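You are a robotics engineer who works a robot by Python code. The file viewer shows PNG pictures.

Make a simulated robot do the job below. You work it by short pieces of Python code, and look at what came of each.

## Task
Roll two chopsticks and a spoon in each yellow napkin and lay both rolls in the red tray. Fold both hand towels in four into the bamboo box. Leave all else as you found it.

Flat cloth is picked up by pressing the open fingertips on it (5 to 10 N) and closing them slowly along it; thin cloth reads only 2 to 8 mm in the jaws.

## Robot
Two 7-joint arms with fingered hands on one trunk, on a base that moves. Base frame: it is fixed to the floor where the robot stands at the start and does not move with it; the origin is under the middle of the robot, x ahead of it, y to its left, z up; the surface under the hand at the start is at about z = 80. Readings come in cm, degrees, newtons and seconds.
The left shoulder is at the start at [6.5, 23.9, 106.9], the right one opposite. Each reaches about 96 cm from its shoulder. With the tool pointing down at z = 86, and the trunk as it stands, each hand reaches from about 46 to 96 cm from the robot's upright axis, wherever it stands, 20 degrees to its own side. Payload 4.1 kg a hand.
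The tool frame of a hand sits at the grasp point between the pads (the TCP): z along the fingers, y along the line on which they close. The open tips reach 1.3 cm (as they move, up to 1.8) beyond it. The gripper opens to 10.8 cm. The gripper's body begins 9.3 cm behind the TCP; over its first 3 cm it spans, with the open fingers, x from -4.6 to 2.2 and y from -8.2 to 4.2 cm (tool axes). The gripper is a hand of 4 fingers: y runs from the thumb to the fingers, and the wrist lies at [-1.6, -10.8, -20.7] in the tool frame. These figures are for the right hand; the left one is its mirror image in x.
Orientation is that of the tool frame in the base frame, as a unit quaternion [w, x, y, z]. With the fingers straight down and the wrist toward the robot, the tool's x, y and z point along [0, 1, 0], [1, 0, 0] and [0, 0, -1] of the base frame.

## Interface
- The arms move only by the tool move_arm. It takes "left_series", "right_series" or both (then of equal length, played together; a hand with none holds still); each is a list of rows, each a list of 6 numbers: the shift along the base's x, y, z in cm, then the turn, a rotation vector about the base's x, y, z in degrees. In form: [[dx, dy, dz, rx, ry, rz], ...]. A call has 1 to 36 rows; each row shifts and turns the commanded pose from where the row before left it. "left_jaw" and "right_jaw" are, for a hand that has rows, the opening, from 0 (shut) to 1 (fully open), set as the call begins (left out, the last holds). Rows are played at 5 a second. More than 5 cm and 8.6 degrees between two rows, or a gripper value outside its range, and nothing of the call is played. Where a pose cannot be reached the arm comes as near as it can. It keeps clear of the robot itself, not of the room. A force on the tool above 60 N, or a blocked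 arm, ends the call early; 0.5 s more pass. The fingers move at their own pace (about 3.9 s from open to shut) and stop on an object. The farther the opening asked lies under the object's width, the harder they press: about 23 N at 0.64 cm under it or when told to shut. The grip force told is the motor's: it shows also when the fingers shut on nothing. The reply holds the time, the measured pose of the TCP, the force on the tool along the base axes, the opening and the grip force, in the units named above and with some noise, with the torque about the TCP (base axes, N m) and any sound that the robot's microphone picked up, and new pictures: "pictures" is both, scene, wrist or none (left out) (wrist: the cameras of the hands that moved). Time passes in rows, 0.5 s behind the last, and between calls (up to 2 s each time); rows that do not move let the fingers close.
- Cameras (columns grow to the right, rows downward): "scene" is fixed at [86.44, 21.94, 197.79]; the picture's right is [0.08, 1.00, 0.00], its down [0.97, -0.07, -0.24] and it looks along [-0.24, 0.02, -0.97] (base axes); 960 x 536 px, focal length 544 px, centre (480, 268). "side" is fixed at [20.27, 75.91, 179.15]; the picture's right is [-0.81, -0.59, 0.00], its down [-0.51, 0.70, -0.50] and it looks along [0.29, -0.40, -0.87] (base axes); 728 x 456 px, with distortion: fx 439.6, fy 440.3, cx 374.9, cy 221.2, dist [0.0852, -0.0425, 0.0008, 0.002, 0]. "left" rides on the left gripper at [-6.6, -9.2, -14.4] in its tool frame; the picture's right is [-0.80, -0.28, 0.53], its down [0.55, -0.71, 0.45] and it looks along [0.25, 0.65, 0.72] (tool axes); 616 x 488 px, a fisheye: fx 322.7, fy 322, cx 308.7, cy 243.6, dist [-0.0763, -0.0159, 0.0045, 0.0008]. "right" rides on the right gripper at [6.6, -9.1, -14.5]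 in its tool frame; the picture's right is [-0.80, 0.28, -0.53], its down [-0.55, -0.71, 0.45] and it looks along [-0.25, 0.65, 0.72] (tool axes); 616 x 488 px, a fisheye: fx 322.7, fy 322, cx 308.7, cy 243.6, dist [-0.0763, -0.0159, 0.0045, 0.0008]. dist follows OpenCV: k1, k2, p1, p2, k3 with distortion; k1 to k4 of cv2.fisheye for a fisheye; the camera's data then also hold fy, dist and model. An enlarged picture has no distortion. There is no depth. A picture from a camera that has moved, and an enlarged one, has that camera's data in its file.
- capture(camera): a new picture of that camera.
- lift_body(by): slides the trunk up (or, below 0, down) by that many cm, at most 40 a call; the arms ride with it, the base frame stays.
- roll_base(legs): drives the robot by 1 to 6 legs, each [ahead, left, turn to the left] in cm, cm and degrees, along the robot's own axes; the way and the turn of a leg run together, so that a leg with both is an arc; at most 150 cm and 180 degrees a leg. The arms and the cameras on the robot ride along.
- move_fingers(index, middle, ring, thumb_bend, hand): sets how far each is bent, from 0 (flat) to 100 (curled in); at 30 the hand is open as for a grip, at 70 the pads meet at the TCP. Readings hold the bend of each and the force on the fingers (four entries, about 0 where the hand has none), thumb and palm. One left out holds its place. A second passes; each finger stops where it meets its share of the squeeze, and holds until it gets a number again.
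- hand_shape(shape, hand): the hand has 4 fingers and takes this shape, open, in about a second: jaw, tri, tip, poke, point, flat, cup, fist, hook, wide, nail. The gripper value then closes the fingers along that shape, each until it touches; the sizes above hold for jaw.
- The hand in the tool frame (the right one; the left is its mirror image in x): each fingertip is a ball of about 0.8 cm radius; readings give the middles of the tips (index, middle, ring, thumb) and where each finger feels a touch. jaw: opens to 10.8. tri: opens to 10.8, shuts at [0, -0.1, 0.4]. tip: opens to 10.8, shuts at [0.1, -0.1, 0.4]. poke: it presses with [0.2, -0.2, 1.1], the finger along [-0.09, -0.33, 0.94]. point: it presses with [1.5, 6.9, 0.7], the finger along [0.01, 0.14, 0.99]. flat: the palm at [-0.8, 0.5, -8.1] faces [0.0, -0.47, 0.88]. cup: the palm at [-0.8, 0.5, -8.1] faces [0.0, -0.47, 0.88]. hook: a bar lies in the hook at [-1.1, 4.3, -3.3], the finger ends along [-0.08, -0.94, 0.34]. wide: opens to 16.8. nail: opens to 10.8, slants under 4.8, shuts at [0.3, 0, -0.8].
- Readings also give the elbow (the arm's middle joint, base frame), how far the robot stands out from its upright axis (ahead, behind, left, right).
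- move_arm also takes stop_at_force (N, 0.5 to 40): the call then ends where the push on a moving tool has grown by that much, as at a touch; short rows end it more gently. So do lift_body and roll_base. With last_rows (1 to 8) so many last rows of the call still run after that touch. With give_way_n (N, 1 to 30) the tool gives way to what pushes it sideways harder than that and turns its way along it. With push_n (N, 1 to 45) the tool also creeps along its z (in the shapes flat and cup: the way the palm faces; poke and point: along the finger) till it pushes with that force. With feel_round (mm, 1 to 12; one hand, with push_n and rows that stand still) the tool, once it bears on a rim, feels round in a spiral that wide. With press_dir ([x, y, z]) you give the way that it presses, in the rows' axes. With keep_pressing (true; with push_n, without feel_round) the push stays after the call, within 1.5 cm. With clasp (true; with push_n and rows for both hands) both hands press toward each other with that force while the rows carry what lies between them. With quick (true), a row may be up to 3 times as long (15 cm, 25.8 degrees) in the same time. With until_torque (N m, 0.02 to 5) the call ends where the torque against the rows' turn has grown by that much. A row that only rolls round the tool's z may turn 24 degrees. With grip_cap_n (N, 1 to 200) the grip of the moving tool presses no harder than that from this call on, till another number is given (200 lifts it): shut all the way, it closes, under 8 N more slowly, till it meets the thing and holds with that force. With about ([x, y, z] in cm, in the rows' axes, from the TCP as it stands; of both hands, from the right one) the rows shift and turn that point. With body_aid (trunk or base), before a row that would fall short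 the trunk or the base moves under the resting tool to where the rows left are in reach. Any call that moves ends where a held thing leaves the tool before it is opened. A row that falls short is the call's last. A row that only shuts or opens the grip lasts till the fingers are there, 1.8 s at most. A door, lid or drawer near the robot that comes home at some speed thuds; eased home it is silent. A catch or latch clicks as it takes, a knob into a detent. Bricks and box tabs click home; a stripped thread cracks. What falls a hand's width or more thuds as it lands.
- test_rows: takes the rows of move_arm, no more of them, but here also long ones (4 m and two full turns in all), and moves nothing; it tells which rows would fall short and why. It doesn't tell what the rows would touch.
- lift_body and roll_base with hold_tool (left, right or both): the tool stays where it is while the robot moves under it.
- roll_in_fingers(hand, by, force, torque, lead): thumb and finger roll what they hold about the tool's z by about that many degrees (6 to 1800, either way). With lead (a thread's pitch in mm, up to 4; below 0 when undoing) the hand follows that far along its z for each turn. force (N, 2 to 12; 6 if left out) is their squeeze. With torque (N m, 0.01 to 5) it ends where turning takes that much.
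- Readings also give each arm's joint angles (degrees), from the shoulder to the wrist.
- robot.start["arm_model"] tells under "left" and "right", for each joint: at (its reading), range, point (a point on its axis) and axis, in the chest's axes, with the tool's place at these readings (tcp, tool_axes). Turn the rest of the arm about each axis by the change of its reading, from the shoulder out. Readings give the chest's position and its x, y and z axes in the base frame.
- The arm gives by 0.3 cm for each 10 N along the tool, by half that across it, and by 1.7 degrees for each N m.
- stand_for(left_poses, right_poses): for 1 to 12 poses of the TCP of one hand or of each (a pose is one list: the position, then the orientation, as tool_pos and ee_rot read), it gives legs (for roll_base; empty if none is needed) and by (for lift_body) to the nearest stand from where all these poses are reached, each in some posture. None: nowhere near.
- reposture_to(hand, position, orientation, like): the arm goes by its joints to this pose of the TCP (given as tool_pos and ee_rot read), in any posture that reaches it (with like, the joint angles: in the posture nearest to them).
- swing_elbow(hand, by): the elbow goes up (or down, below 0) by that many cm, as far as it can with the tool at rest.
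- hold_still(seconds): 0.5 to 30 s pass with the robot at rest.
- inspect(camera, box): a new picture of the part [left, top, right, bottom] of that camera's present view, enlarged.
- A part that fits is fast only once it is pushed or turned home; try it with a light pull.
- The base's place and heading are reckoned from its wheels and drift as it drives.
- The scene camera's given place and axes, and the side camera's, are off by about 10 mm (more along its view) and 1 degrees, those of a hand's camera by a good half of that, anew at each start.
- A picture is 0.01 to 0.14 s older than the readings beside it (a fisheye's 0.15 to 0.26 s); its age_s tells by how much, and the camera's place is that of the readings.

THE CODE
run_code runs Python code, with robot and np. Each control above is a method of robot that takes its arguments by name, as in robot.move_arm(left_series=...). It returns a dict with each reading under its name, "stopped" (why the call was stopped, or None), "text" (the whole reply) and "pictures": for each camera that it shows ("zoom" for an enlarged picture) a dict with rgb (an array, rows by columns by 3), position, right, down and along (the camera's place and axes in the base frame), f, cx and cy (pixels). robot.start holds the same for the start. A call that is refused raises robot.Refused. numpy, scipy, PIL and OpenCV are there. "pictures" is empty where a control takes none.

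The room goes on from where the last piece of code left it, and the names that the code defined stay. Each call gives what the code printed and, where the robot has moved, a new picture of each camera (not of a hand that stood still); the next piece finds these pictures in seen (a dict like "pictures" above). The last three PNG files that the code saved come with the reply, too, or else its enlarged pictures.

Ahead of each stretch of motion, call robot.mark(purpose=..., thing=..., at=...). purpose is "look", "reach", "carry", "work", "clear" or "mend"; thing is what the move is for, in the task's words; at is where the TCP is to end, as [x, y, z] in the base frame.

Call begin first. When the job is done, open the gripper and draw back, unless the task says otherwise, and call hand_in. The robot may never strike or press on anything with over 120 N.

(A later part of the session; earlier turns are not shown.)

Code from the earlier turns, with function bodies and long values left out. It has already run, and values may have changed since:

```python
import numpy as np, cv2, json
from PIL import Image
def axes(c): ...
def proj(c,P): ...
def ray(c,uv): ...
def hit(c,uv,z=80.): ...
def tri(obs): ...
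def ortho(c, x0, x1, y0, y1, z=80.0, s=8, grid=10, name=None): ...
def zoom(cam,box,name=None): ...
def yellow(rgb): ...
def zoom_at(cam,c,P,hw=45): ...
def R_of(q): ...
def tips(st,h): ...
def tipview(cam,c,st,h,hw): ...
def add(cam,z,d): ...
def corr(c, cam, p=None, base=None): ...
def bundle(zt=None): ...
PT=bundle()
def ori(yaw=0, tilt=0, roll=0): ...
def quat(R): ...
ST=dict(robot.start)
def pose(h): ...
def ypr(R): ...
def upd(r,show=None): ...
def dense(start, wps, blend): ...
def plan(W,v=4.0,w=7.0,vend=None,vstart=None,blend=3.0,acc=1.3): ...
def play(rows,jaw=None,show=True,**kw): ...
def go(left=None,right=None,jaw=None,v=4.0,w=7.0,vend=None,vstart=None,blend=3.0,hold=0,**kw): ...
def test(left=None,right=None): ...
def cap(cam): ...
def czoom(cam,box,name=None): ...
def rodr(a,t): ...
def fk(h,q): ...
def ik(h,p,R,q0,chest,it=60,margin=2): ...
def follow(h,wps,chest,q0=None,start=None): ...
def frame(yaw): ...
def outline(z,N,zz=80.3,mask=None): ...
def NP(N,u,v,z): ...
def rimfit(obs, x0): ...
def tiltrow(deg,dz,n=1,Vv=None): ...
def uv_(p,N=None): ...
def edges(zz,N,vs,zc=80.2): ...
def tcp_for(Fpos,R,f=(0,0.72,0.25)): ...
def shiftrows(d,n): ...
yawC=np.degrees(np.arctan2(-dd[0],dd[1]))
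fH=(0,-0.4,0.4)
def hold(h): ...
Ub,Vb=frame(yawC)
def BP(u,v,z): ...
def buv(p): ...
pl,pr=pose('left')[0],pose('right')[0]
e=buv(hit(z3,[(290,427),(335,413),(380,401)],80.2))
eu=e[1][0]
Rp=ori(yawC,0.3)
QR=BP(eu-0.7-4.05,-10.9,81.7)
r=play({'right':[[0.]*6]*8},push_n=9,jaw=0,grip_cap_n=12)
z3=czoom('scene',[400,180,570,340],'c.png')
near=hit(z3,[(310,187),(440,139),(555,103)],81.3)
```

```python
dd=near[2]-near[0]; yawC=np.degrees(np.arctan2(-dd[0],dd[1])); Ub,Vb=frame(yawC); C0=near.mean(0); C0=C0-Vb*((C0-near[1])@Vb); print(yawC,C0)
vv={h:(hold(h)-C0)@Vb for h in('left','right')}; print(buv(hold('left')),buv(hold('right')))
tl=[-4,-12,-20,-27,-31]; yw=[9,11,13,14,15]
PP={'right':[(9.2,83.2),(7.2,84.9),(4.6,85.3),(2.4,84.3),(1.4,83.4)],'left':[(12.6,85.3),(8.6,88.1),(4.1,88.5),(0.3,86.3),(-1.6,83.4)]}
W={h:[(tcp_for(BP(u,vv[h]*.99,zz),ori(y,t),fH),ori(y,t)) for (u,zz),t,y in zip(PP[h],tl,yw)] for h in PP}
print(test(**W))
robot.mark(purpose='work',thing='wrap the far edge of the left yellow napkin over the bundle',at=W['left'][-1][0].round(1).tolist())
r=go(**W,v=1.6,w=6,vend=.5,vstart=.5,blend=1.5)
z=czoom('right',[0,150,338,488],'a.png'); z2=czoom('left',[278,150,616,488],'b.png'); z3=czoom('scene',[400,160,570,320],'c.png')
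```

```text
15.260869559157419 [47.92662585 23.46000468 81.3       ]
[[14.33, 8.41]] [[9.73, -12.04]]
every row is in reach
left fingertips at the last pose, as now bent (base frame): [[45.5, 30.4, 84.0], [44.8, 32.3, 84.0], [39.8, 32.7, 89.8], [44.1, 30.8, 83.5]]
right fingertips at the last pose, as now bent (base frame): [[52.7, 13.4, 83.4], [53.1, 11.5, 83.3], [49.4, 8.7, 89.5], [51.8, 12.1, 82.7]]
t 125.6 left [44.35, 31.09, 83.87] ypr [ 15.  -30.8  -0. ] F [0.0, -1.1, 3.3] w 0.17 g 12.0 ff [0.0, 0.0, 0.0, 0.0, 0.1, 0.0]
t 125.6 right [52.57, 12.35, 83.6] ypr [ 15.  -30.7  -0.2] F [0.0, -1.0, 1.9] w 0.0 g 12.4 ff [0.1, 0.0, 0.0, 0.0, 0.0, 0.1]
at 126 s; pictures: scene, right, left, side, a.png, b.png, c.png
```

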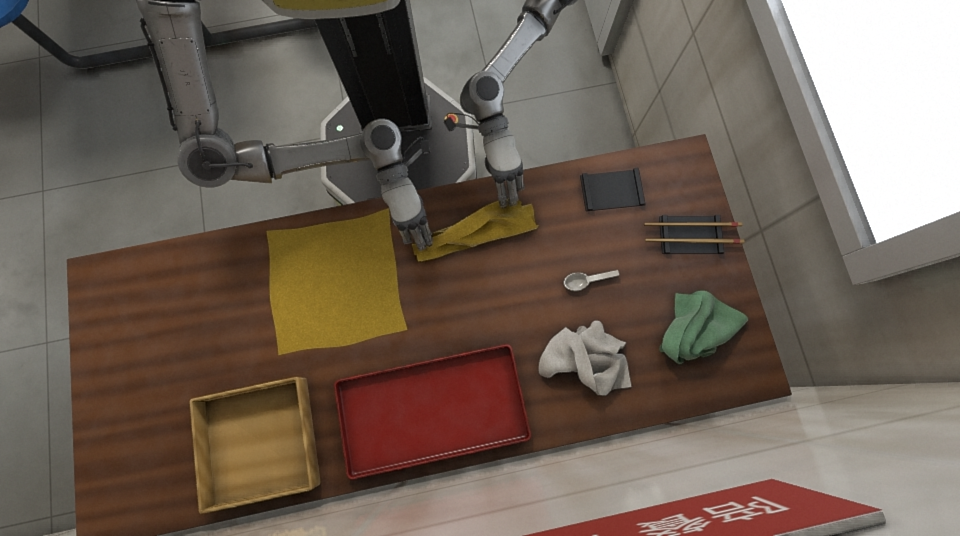

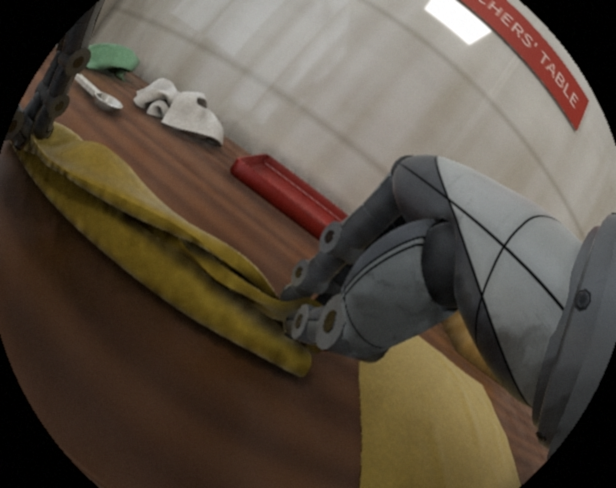

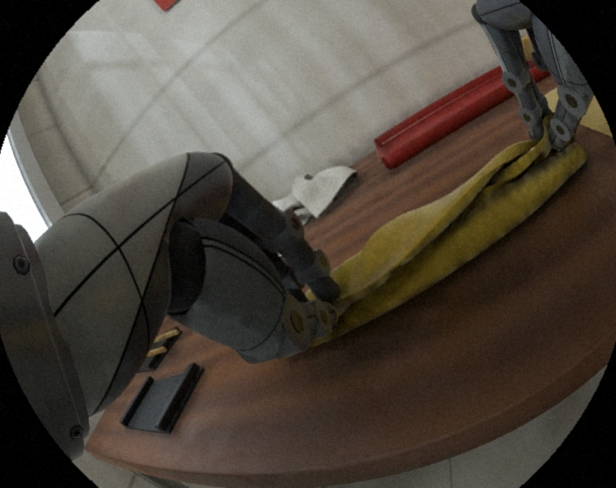

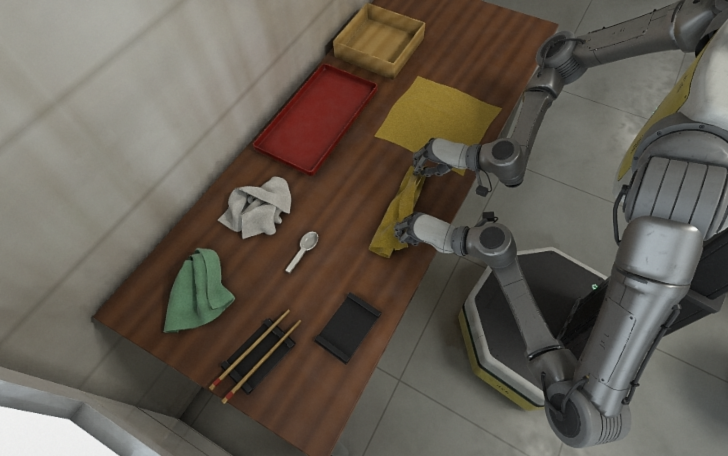

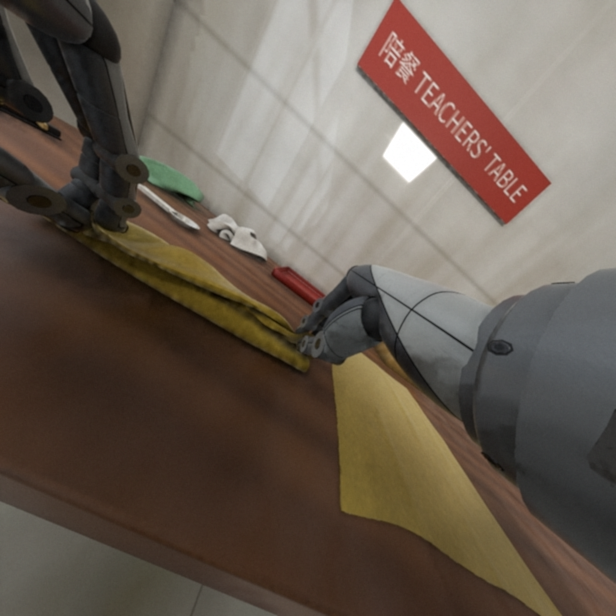

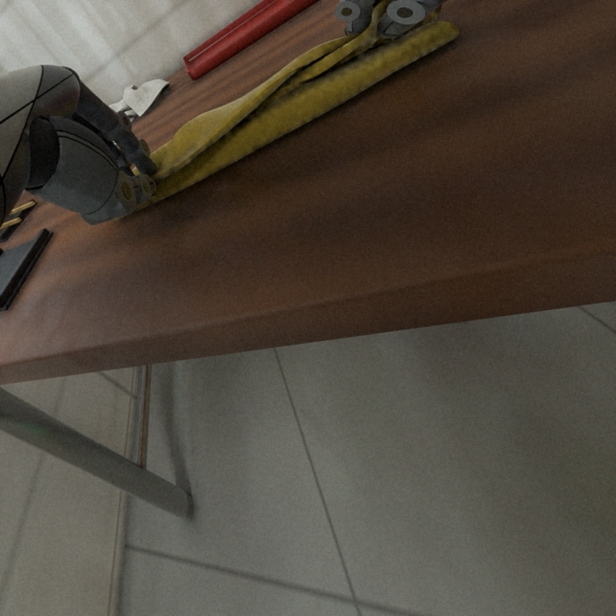

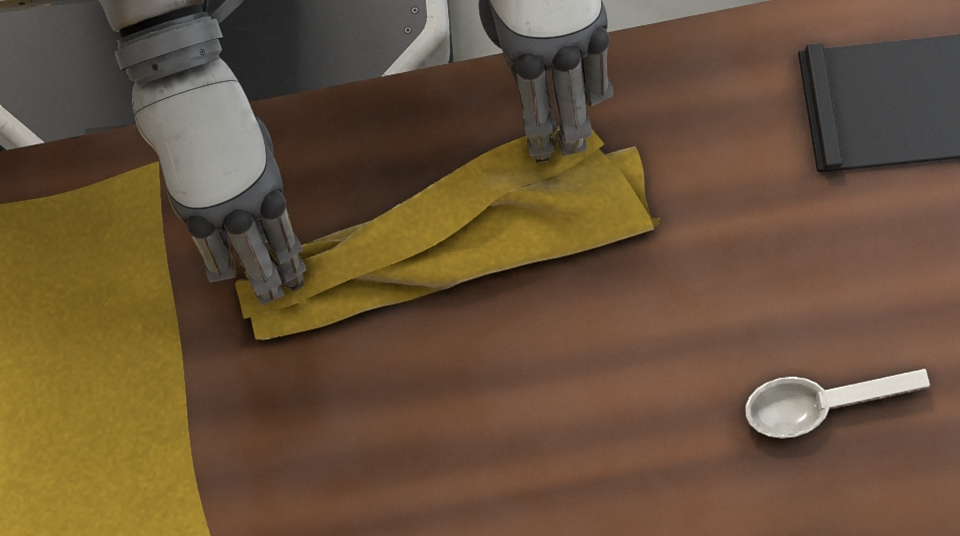

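```python
print('far side',buv(hit(z3,[(257,339),(320,328),(380,305),(445,289),(520,266),(600,245),(655,229)],81.5)))
print('hem edge',buv(hit(z3,[(305,301),(380,270),(445,241),(500,198),(545,178)],82.9)))
print('hem apex',buv(hit(z3,[(310,254),(365,224),(430,187),(490,152),(522,138)],83.3)))
print('near side',buv(hit(z3,[(305,243),(340,231),(610,154),(636,147)],81.3)))
Image.fromarray(np.hstack([czoom('right',[100,170,330,400])['rgb'],czoom('left',[320,110,570,360])['rgb']])).save('a.png')
z4=czoom('side',[345,160,465,270],'b.png'); z5=czoom('scene',[408,190,545,270],'c.png')
```

```text
far side [[4.49, -14.47], [5.19, -10.32], [5.04, -6.07], [5.47, -1.65], [5.67, 3.58], [6.11, 9.11], [6.31, 12.97]]
hem edge [[3.51, -10.67], [3.18, -5.35], [2.75, -0.66], [1.18, 3.77], [0.88, 7.08]]
hem apex [[0.7, -9.34], [-0.02, -5.27], [-0.99, -0.37], [-1.95, 4.2], [-2.15, 6.55]]
near side [[-0.77, -9.38], [-0.77, -6.9], [0.27, 12.06], [0.39, 13.9]]
at 126 s; pictures: a.png, b.png, c.png
```

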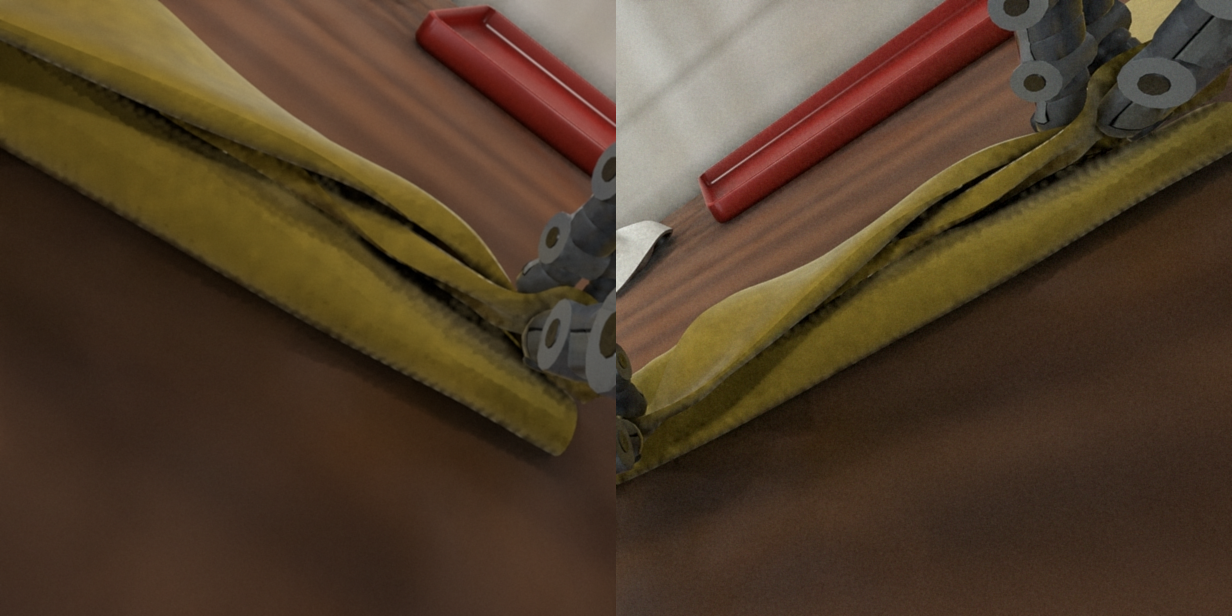

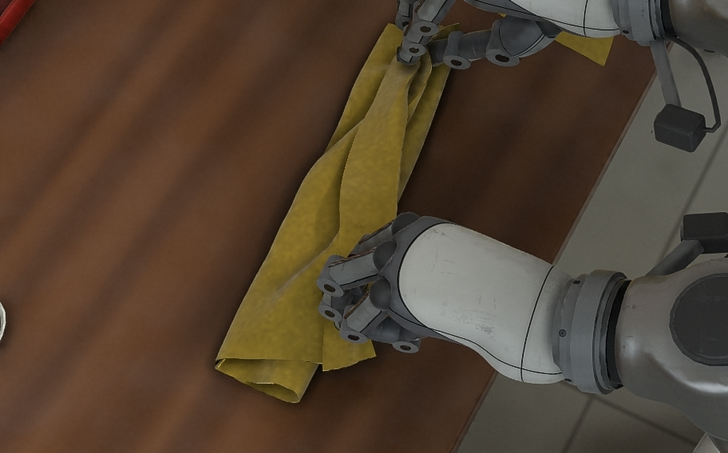

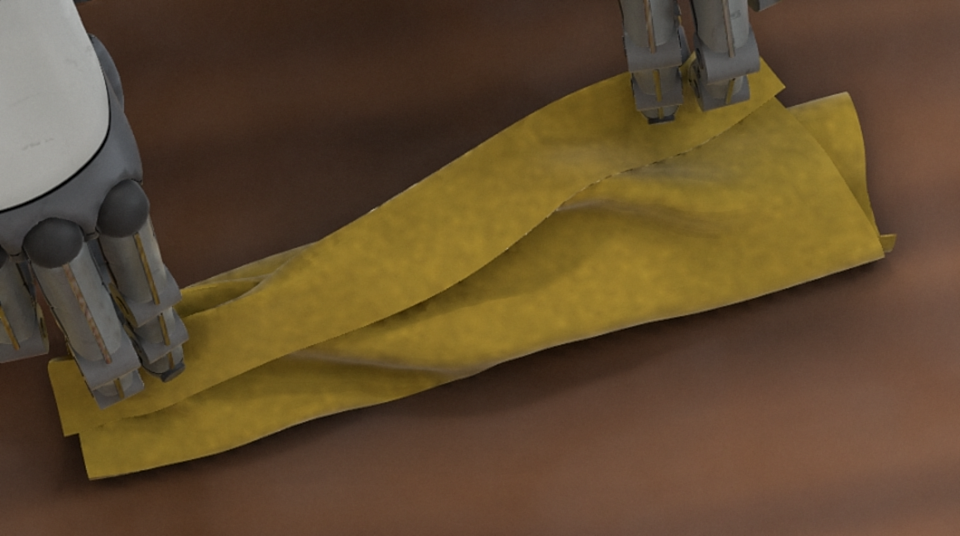

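```python
pl,pr=pose('left')[0],pose('right')[0]
r=go(left=[(pl-Ub*.3+[0,0,-.2],ori(15,-31))],right=[(pr-Ub*1.0+[0,0,0],ori(15,-31))],v=.5,vend=.4)
pl,pr=pose('left')[0],pose('right')[0]
robot.mark(purpose='clear',thing='far edge of the left yellow napkin',at=(pl-Ub*4+[0,0,4]).round(1).tolist())
r=play({'left':[[0.]*6]*3,'right':[[0.]*6]*3},jaw=0.14)
r=go(left=[(pl-Ub*3.5+[0,0,.2],ori(15,-28)),(pl-Ub*4+[0,0,4],ori(15,-15))],right=[(pr-Ub*4.5+[0,0,.1],ori(15,-28)),(pr-Ub*5+[0,0,4],ori(15,-15))],v=1.3,w=5,blend=1.2)
Image.fromarray(np.hstack([czoom('right',[40,100,340,400])['rgb'],czoom('left',[290,80,590,380])['rgb']])).save('a.png')
z4=czoom('side',[345,160,465,270],'b.png'); z5=czoom('scene',[408,190,545,270],'c.png')
```

```text
t 126.7 left [44.05, 31.04, 83.71] ypr [ 15.1 -31.2  -0.3] F [0.3, -1.9, 3.4] w 0.17 g 12.3 ff [0.0, 0.1, 0.0, 0.0, 0.1, 0.0]
t 126.7 right [51.65, 12.08, 83.63] ypr [ 14.8 -31.2   0.2] F [-0.3, 0.1, 0.7] w 0.0 g 12.4 ff [0.1, 0.0, 0.0, 0.0, 0.0, 0.2]
t 128.1 left [44.05, 31.04, 83.71] ypr [ 15.1 -31.2  -0.3] F [0.3, -2.0, 3.5] w 1.39 g 0.1 ff [0.0, 0.0, 0.1, 0.1, 0.0, 0.0]
t 128.1 right [51.63, 12.07, 83.64] ypr [ 14.8 -31.2   0.2] F [-0.4, -0.1, 0.8] w 1.65 g 0.2 ff [0.0, 0.0, 0.0, 0.0, 0.0, 0.1]
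t 130.0 left [40.17, 30.01, 87.71] ypr [ 15.  -15.1   0.4] F [-0.3, 0.2, 0.8] w 1.39 g 0.0 ff [0.0, 0.0, 0.1, 0.0, 0.0, 0.0]
t 130.0 right [46.78, 10.74, 87.62] ypr [ 15.1 -14.9  -0.2] F [0.3, -0.9, 1.7] w 1.65 g 0.1 ff [0.1, 0.0, 0.1, 0.0, 0.1, 0.0]
at 130 s; pictures: scene, right, left, side, a.png, b.png, c.png
```

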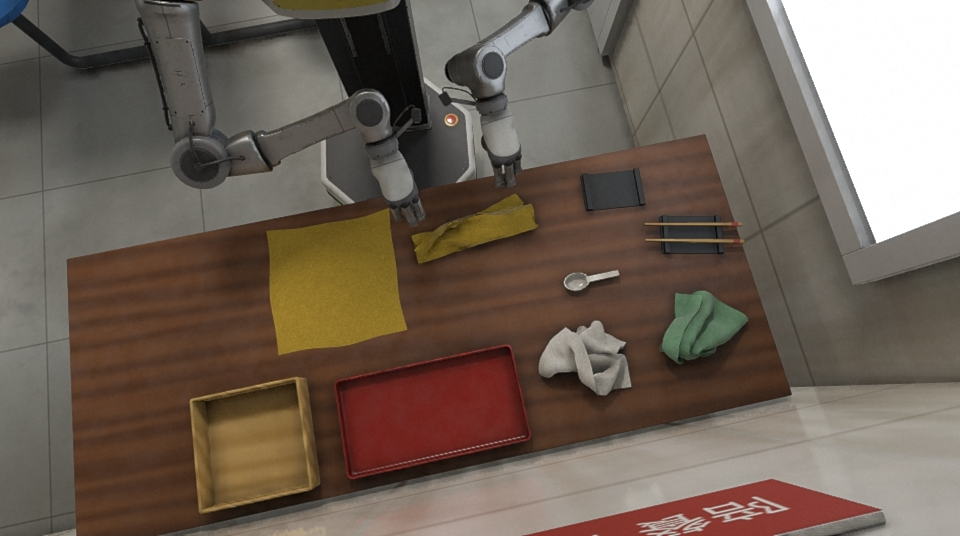

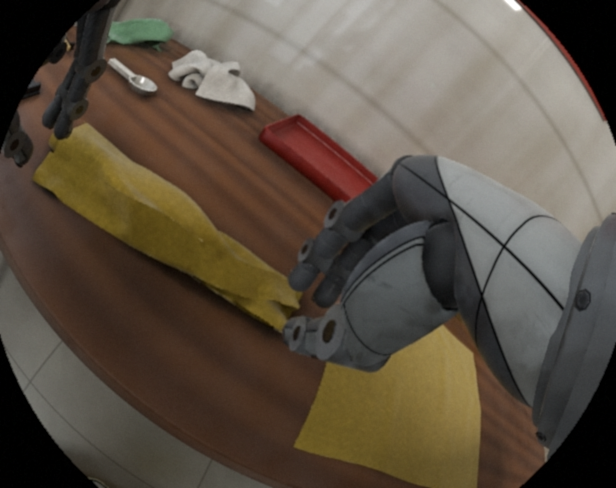

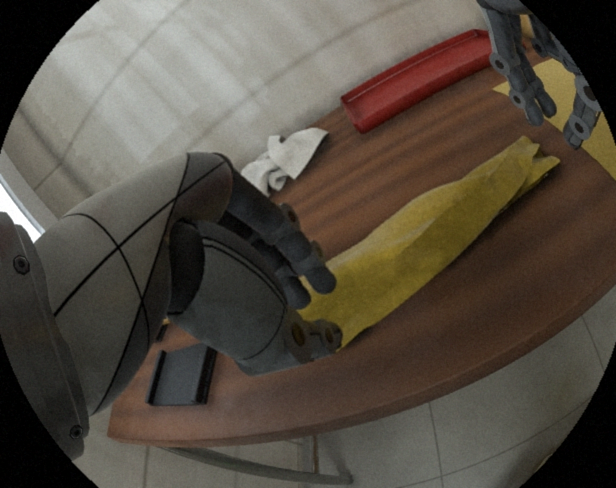

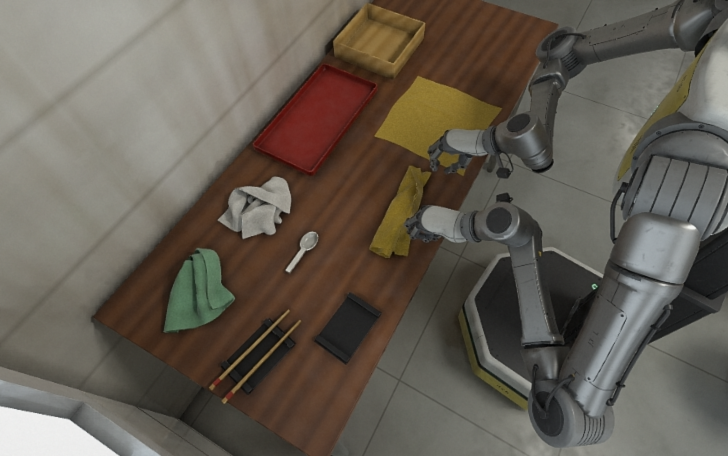

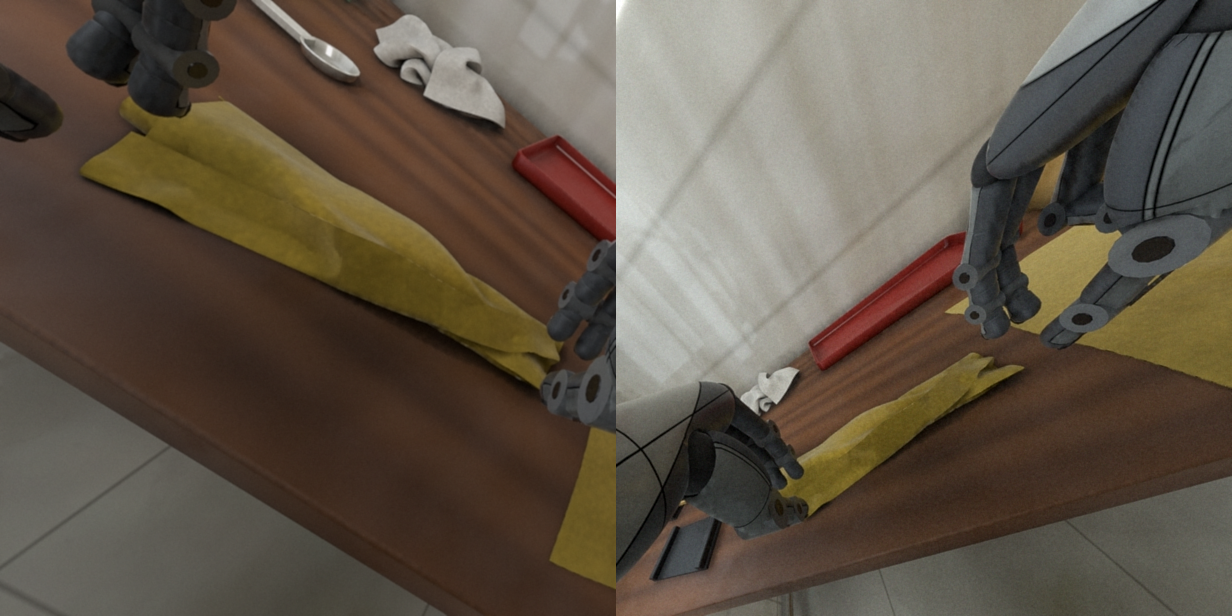

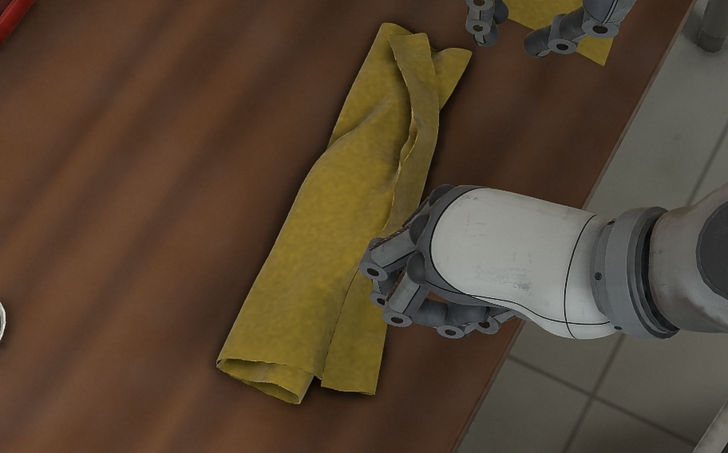

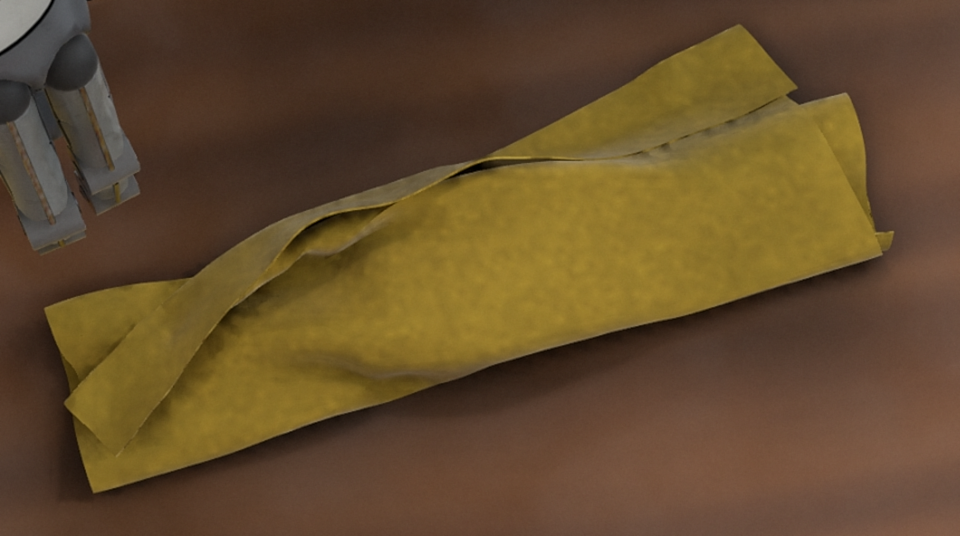

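```python
def curve3d(cA,ptsA,cB,polyB,zs=np.arange(80,88,.02)):
    polyB=np.array(polyB,float); seg=np.vstack([np.linspace(a,b,40) for a,b in zip(polyB[:-1],polyB[1:])]); out=[]
    for p in ptsA:
        d=ray(cA,p)[0]; X=cA['position']+d*((zs-cA['position'][2])/d[2])[:,None]; q=proj(cB,X)
        e=np.linalg.norm(q[:,None]-seg[None],axis=2).min(1); i=e.argmin(); out.append(np.r_[X[i],e[i]])
    return np.array(out)
E3=curve3d(z5,[(118,456),(165,400),(215,325),(270,270),(300,232),(340,213),(400,200),(640,152),(720,124),(796,90)],z4,[(388,33),(402,70),(412,110),(410,140),(400,165),(395,200),(355,280),(335,330),(320,385)])
for p in E3: print(buv(p[:3]),p[2].round(2),p[3].round(1))
E3=curve3d(z5,[(95,492),(200,463),(330,415),(400,375),(450,378),(560,347),(700,313),(882,255)],z4,[(385,23),(358,75),(328,145),(303,183),(275,245),(245,305),(217,362)])
print('far');
for p in E3: print(buv(p[:3]),p[2].round(2),p[3].round(1))
za=czoom('right',[130,190,310,350],'a.png'); zb=czoom('left',[400,120,570,290],'b.png'); zc2=czoom('side',[385,160,450,225],'c.png')
```

```text
[[4.13, -13.41]] 81.56 2.4
[[3.66, -11.34]] 84.38 2.8
[[1.46, -8.98]] 83.2 0.0
[[0.26, -6.67]] 83.14 0.1
[[-0.0, -5.41]] 85.1 0.1
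[[-0.38, -3.93]] 84.48 0.2
[[-0.43, -1.86]] 83.56 0.2
[[-0.02, 6.5]] 81.34 0.2
[[-0.07, 9.41]] 81.22 0.1
[[-0.36, 12.28]] 81.14 0.1
far
[[4.7, -14.54]] 80.34 0.4
[[4.94, -10.93]] 80.34 0.4
[[4.96, -6.33]] 80.74 0.4
[[4.73, -3.74]] 81.8 0.3
[[5.2, -2.16]] 81.08 0.4
[[5.44, 1.65]] 81.1 0.3
[[5.75, 6.56]] 80.48 0.4
[[6.03, 12.96]] 80.92 1.0
at 130 s; pictures: a.png, b.png, c.png
```

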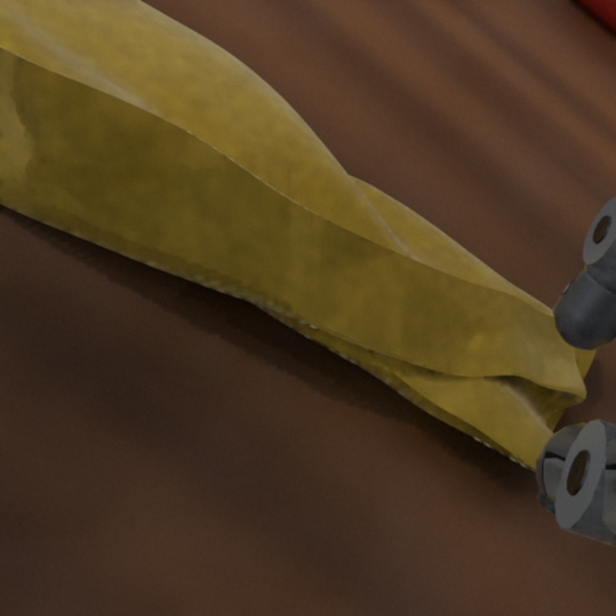

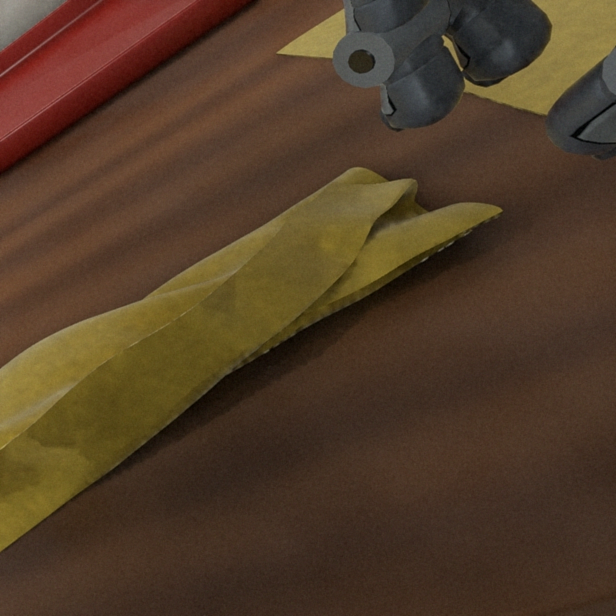

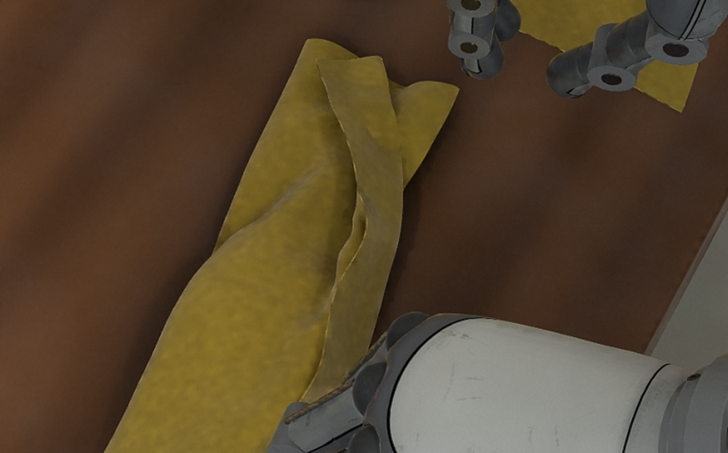

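```python
ptsS=[(118,456),(165,400),(215,325),(270,270),(300,232),(340,213),(400,200),(455,172),(490,158),(580,159)]
for cB,poly in((za,[(20,58),(130,105),(185,132),(250,175),(300,207),(410,258),(500,290),(560,322),(585,398)]),(zb,[(0,447),(100,368),(170,322),(230,275),(285,215),(330,188),(385,183)])):
    E3=curve3d(z5,ptsS,cB,poly); print([(buv(p[:3])[0],round(p[2],2),round(p[3],1)) for p in E3])
E3=curve3d(z5,[(305,256),(340,250),(365,232)],zc2,[(358,195),(352,230),(338,255),(337,285)]); print('pleat',[(buv(p[:3])[0],round(p[2],2),round(p[3],1)) for p in E3])
E3=curve3d(z5,[(65,405),(130,335),(190,278),(240,243),(290,215)],za,[(0,205),(130,262),(245,298),(350,342),(440,376),(520,377),(585,398)]); print('apex',[(buv(p[:3])[0],round(p[2],2),round(p[3],1)) for p in E3])
zz=czoom('scene',[425,215,485,249],'a.png')
```

```text
[([3.93, -13.42], np.float64(80.86), np.float64(0.6)), ([2.93, -11.34], np.float64(81.86), np.float64(0.2)), ([1.33, -8.97], np.float64(82.78), np.float64(0.5)), ([0.28, -6.67], np.float64(83.2), np.float64(1.2)), ([-0.47, -5.33], np.float64(83.66), np.float64(0.6)), ([-0.63, -3.89], np.float64(83.72), np.float64(0.3)), ([-0.43, -1.87], np.float64(83.58), np.float64(0.9)), ([-0.74, 0.17], np.float64(83.54), np.float64(0.8)), ([-0.87, 1.44], np.float64(83.36), np.float64(0.1)), ([-0.04, 4.33], np.float64(82.68), np.float64(106.8))]
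[([4.02, -13.41], np.float64(81.16), np.float64(0.6)), ([2.99, -11.34], np.float64(82.08), np.float64(0.6)), ([1.38, -8.98], np.float64(82.96), np.float64(0.3)), ([0.31, -6.67], np.float64(83.3), np.float64(0.9)), ([-0.43, -5.34], np.float64(83.8), np.float64(0.7)), ([-0.59, -3.89], np.float64(83.82), np.float64(0.7)), ([-0.42, -1.87], np.float64(83.6), np.float64(0.5)), ([-0.73, 0.17], np.float64(83.58), np.float64(1.1)), ([-0.83, 1.43], np.float64(83.48), np.float64(1.5)), ([-0.03, 4.33], np.float64(82.72), np.float64(41.2))]
pleat [([0.04, -5.4], np.float64(82.64), np.float64(0.3)), ([0.14, -4.22], np.float64(82.34), np.float64(0.1)), ([-0.15, -3.23], np.float64(82.4), np.float64(0.1))]
apex [([1.72, -14.52], np.float64(81.02), np.float64(0.3)), ([0.29, -11.72], np.float64(81.46), np.float64(0.7)), ([-0.95, -9.2], np.float64(81.34), np.float64(0.4)), ([-1.5, -7.24], np.float64(81.48), np.float64(0.9)), ([-1.86, -5.34], np.float64(81.5), np.float64(0.5))]
at 130 s; pictures: a.png
```

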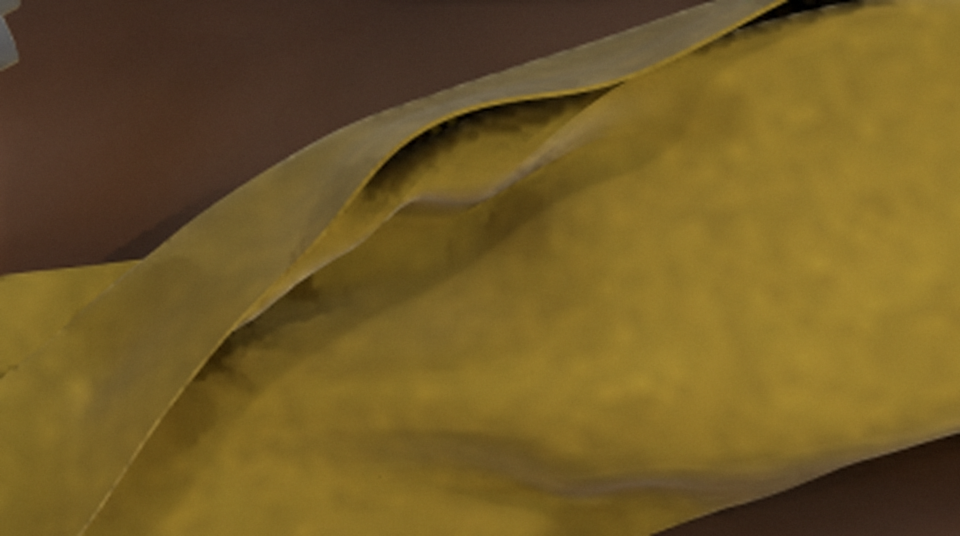

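```python
Rp=ori(21,-3); G=BP(-1.4,-4.7,83.3)
robot.mark(purpose='mend',thing='open the folded-back hem of the left yellow napkin',at=G.round(1).tolist())
Lw=BP(-3,14,89)
r=go(right=[(G+[0,0,3.5],Rp),(G,Rp)],left=[(Lw,ori(15,-8)),(Lw+[0,0,.01],ori(15,-8))],jaw={'right':0.39},v=1.6,w=5,vend=.4,blend=1.5)
r=play({'right':[[0.]*6]*6},jaw=0,grip_cap_n=10)
print(ST['right_fingertips'])
za=czoom('right',[170,200,400,430],'a.png'); zb=czoom('left',[400,100,600,300],'b.png'); z5=czoom('scene',[408,190,545,270],'c.png')
```

```text
t 132.0 left [41.36, 36.13, 89.02] ypr [14.7 -8.  -0.1] F [1.1, 0.0, 1.3] w 1.39 g 0.0 ff [0.1, 0.0, 0.1, 0.0, 0.1, 0.1]
t 132.0 right [47.88, 18.6, 83.28] ypr [20.9 -3.4 -0.1] F [-0.4, 0.9, 2.2] w 4.06 g 0.1 ff [0.0, 0.1, 0.0, 0.1, 0.0, 0.0]
t 136.1 right [47.89, 18.59, 83.29] ypr [20.9 -3.4 -0.1] F [-0.4, 0.9, 1.6] w 0.0 g 10.0 ff [0.1, 0.0, 0.0, 0.0, 0.1, 0.0]
[[0.99, 0.31, 0.49], [-1.09, 0.01, 0.51], [-2.62, -0.51, -7.11], [0.13, -0.64, 0.38]]
at 136 s; pictures: scene, right, left, side, a.png, b.png, c.png
```

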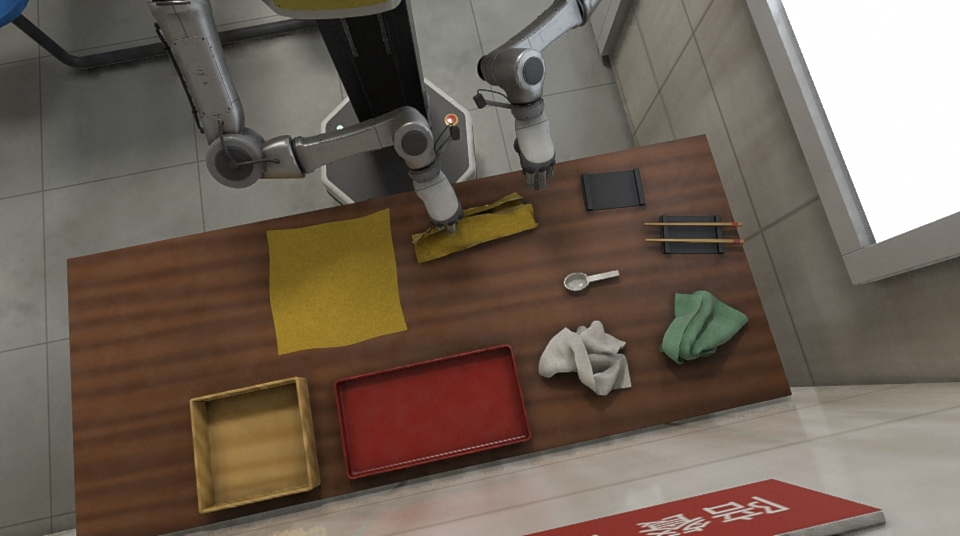

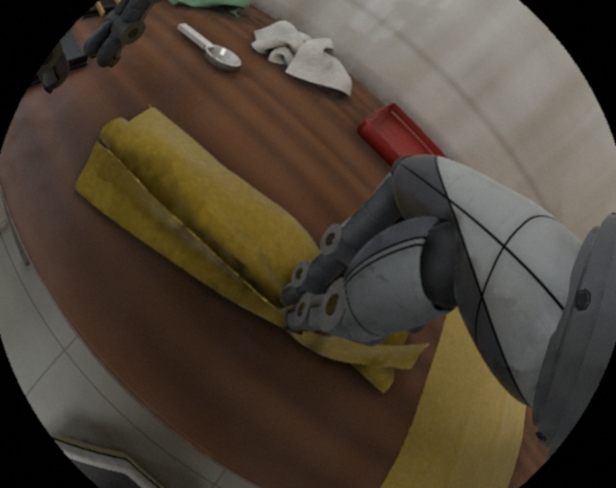

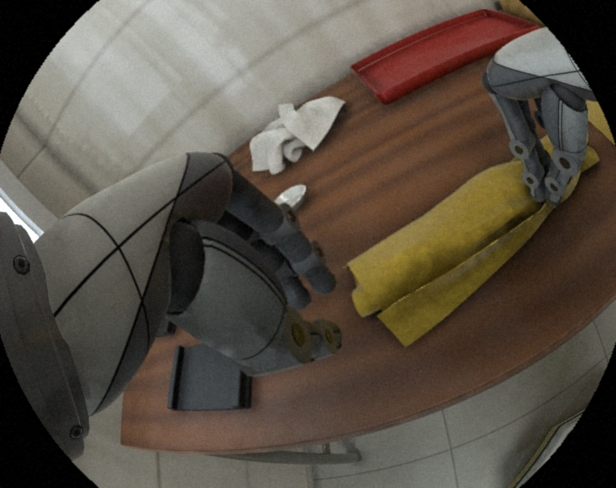

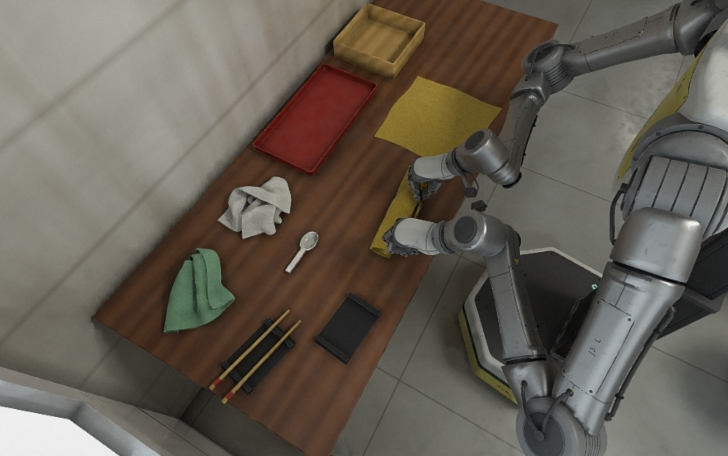

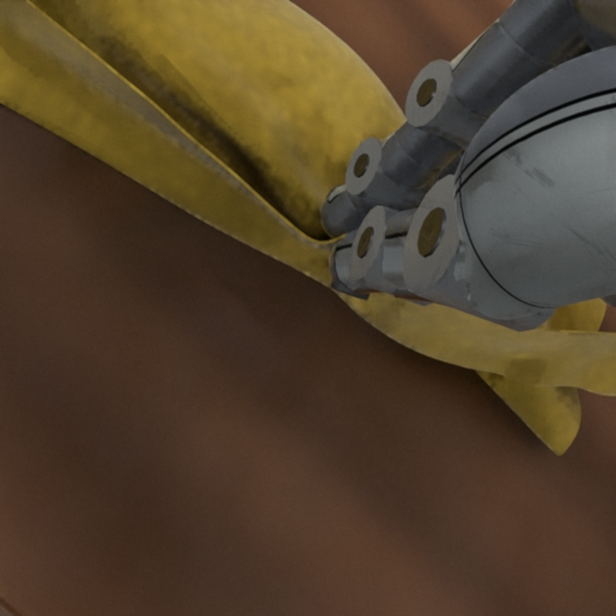

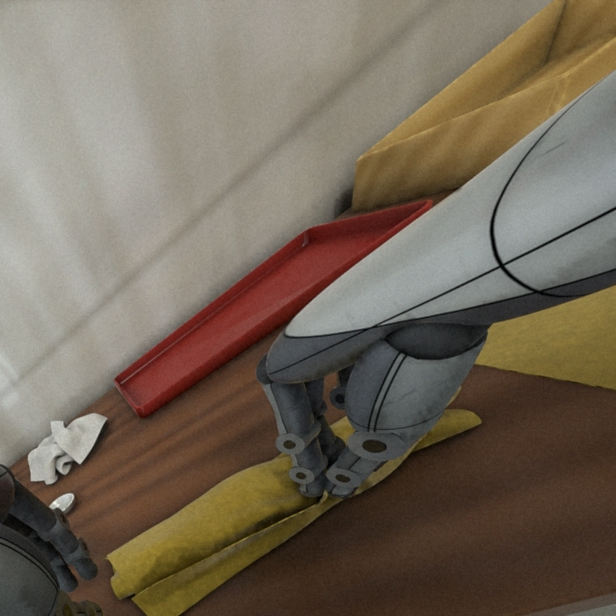

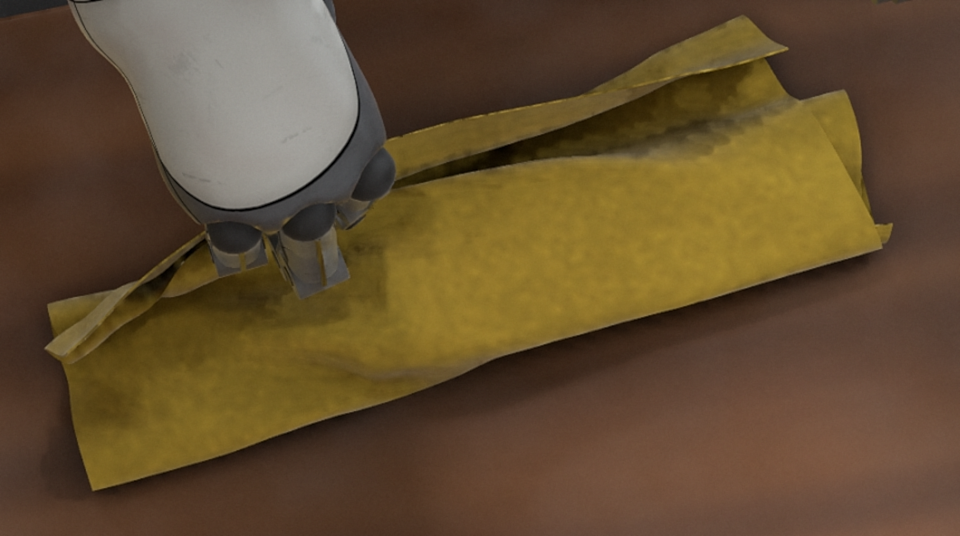

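```python
v0=(hold('right')-C0)@Vb
W=[(tcp_for(BP(u,v0,zz),ori(y,t),fH),ori(y,t)) for u,zz,y,t in[(-3.6,82.9,18,-15),(-5.0,82.1,15,-30)]]
r=go(right=W,v=.9,w=5,vend=.4,blend=1)
za=czoom('right',[60,120,420,480],'a.png'); zb=czoom('left',[340,100,616,376],'b.png'); z5=czoom('scene',[408,185,545,270],'c.png')
```

```text
t 137.8 right [44.39, 17.56, 82.63] ypr [ 15.  -29.6   0.2] F [-2.6, 0.7, 2.1] w 0.0 g 9.8 ff [0.0, 0.0, 0.0, 0.0, 0.1, 0.0]
at 138 s; pictures: scene, right, side, a.png, b.png, c.png
```

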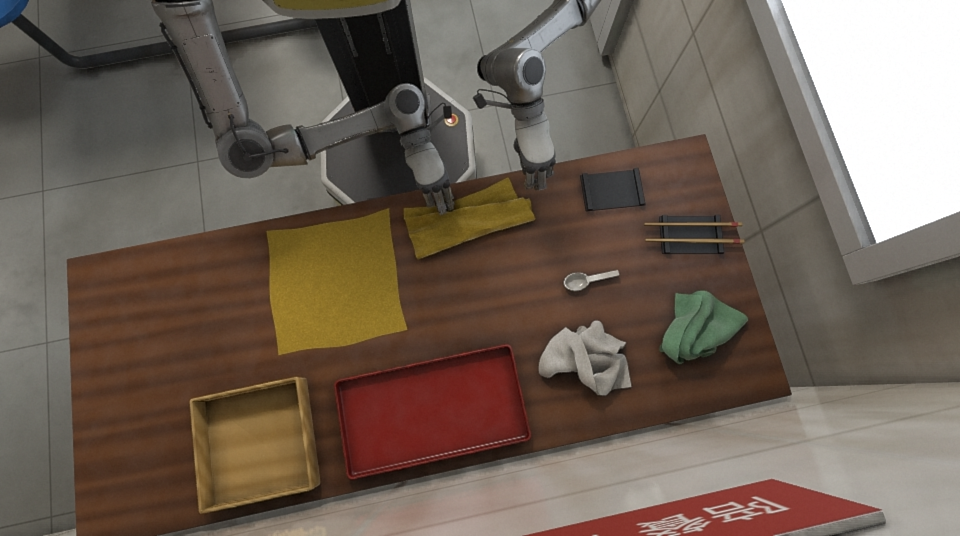

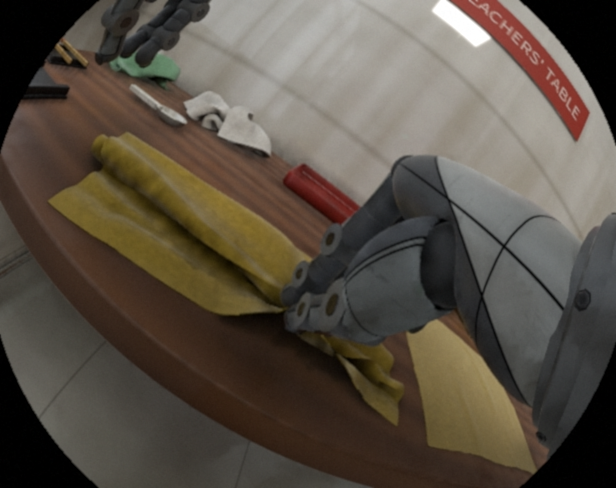

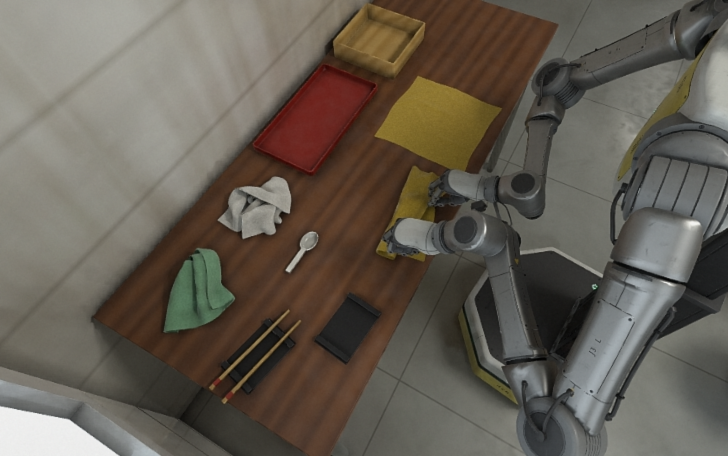

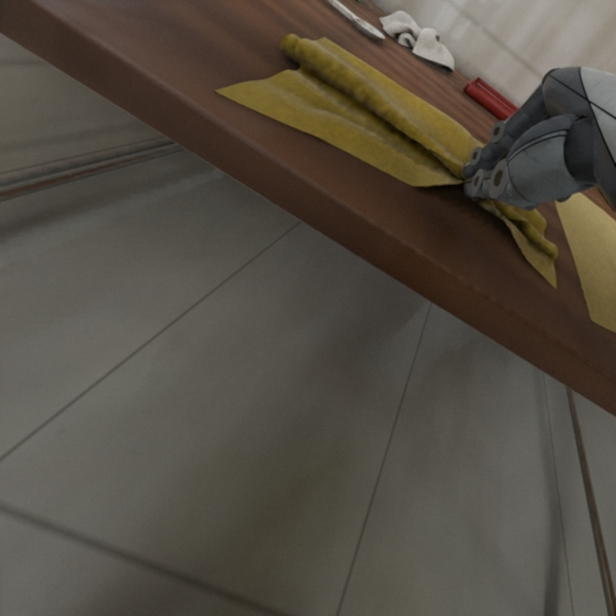

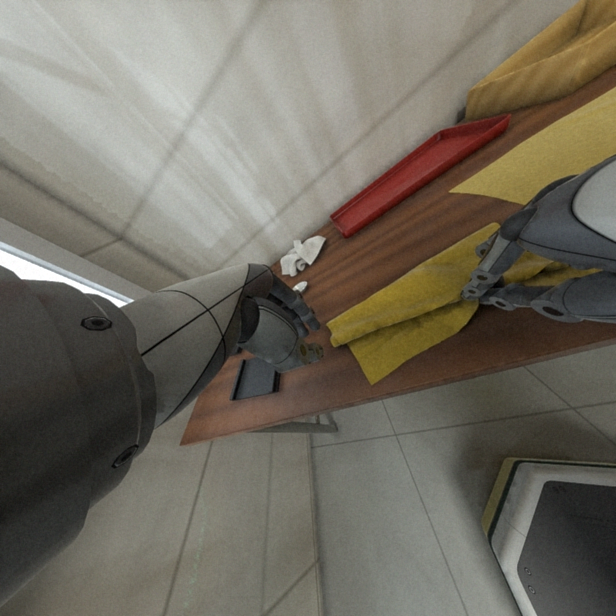

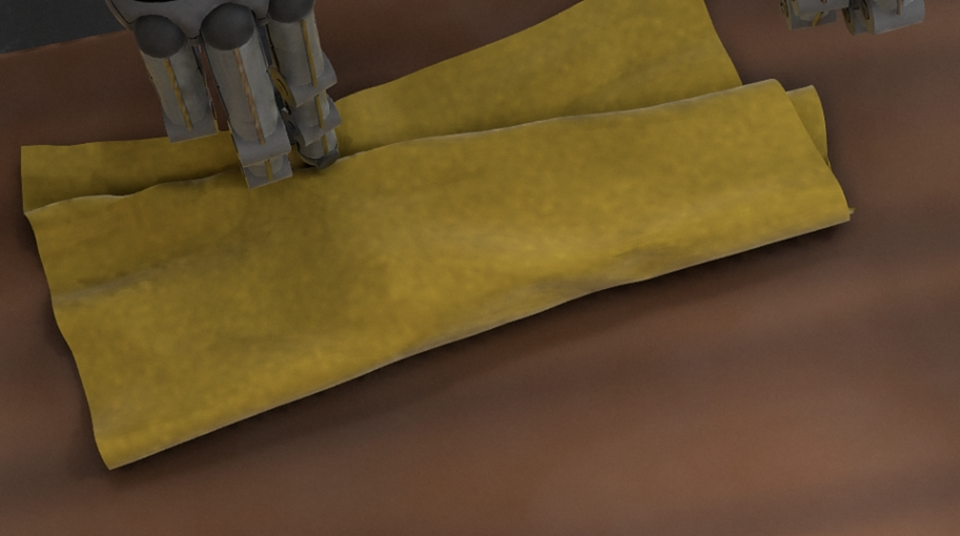

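```python
pr=pose('right')[0]
robot.mark(purpose='clear',thing='edge of the left yellow napkin',at=[42,-30,92])
r=play({'right':[[0.]*6]*2},jaw=0.13)
r=go(right=[(pr-Ub*2.5+[0,0,0.2],ori(15,-30)),(pr-Ub*3+[0,0,5],ori(13,-25))],v=1.5,blend=1.2,vend=1.5,show=False)
mB=np.mean([PT[k] for k in('B1e','B1t','B2e','B2t')],0); dB=(PT['B1e']+PT['B2e']-PT['B1t']-PT['B2t']); dB[2]=0; dB/=np.linalg.norm(dB); yawB=np.degrees(np.arctan2(-dB[0],dB[1]))
GB=mB+dB*0.7; GB[2]=82.0; print(GB,yawB)
robot.mark(purpose='reach',thing='two chopsticks on the far rest',at=GB.round(1).tolist())
r=go(left=[(GB+[-3,-8,8],ori(yawB+4,-2)),(GB+[0,0,4.5],ori(yawB))],right=[([42,-22,91],ori(8,-15)),([43,-30,91],ori(7,-10))],jaw={'left':0.6},v=4,hold=1)
z=czoom('left',[200,150,520,470],'a.png'); z5=czoom('scene',[395,170,545,270],'c.png'); z4=czoom('side',[345,150,475,280],'b.png')
```

```text
t 139.1 right [44.41, 17.55, 82.61] ypr [ 15.  -29.4   0.1] F [-2.7, 0.6, 2.1] w 1.51 g 0.1 ff [0.0, 0.1, 0.0, 0.0, 0.0, 0.0]
[54.56974874 72.9449454  82.        ] -4.896458597565086
  >> right hand out of reach, approached as far as the arm can: row 10 (row 10: joint 4 at its end (1 is at the shoulder); short by 2.6 cm and 1.0 degrees)
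t 144.5 left [50.53, 62.05, 89.89] ypr [ 0.8 -2.5  0.2] F [3.3, -0.8, 1.2] w 6.26 g 0.1 ff [0.0, 0.0, 0.0, 0.1, 0.0, 0.1]
t 144.5 right [41.95, -15.5, 90.46] ypr [  8.9 -16.6   0. ] F [-1.3, 0.1, 2.4] w 1.51 g 0.1 ff [0.1, 0.1, 0.1, 0.0, 0.0, 0.1]
at 144 s; pictures: scene, right, left, side, a.png, c.png, b.png
```

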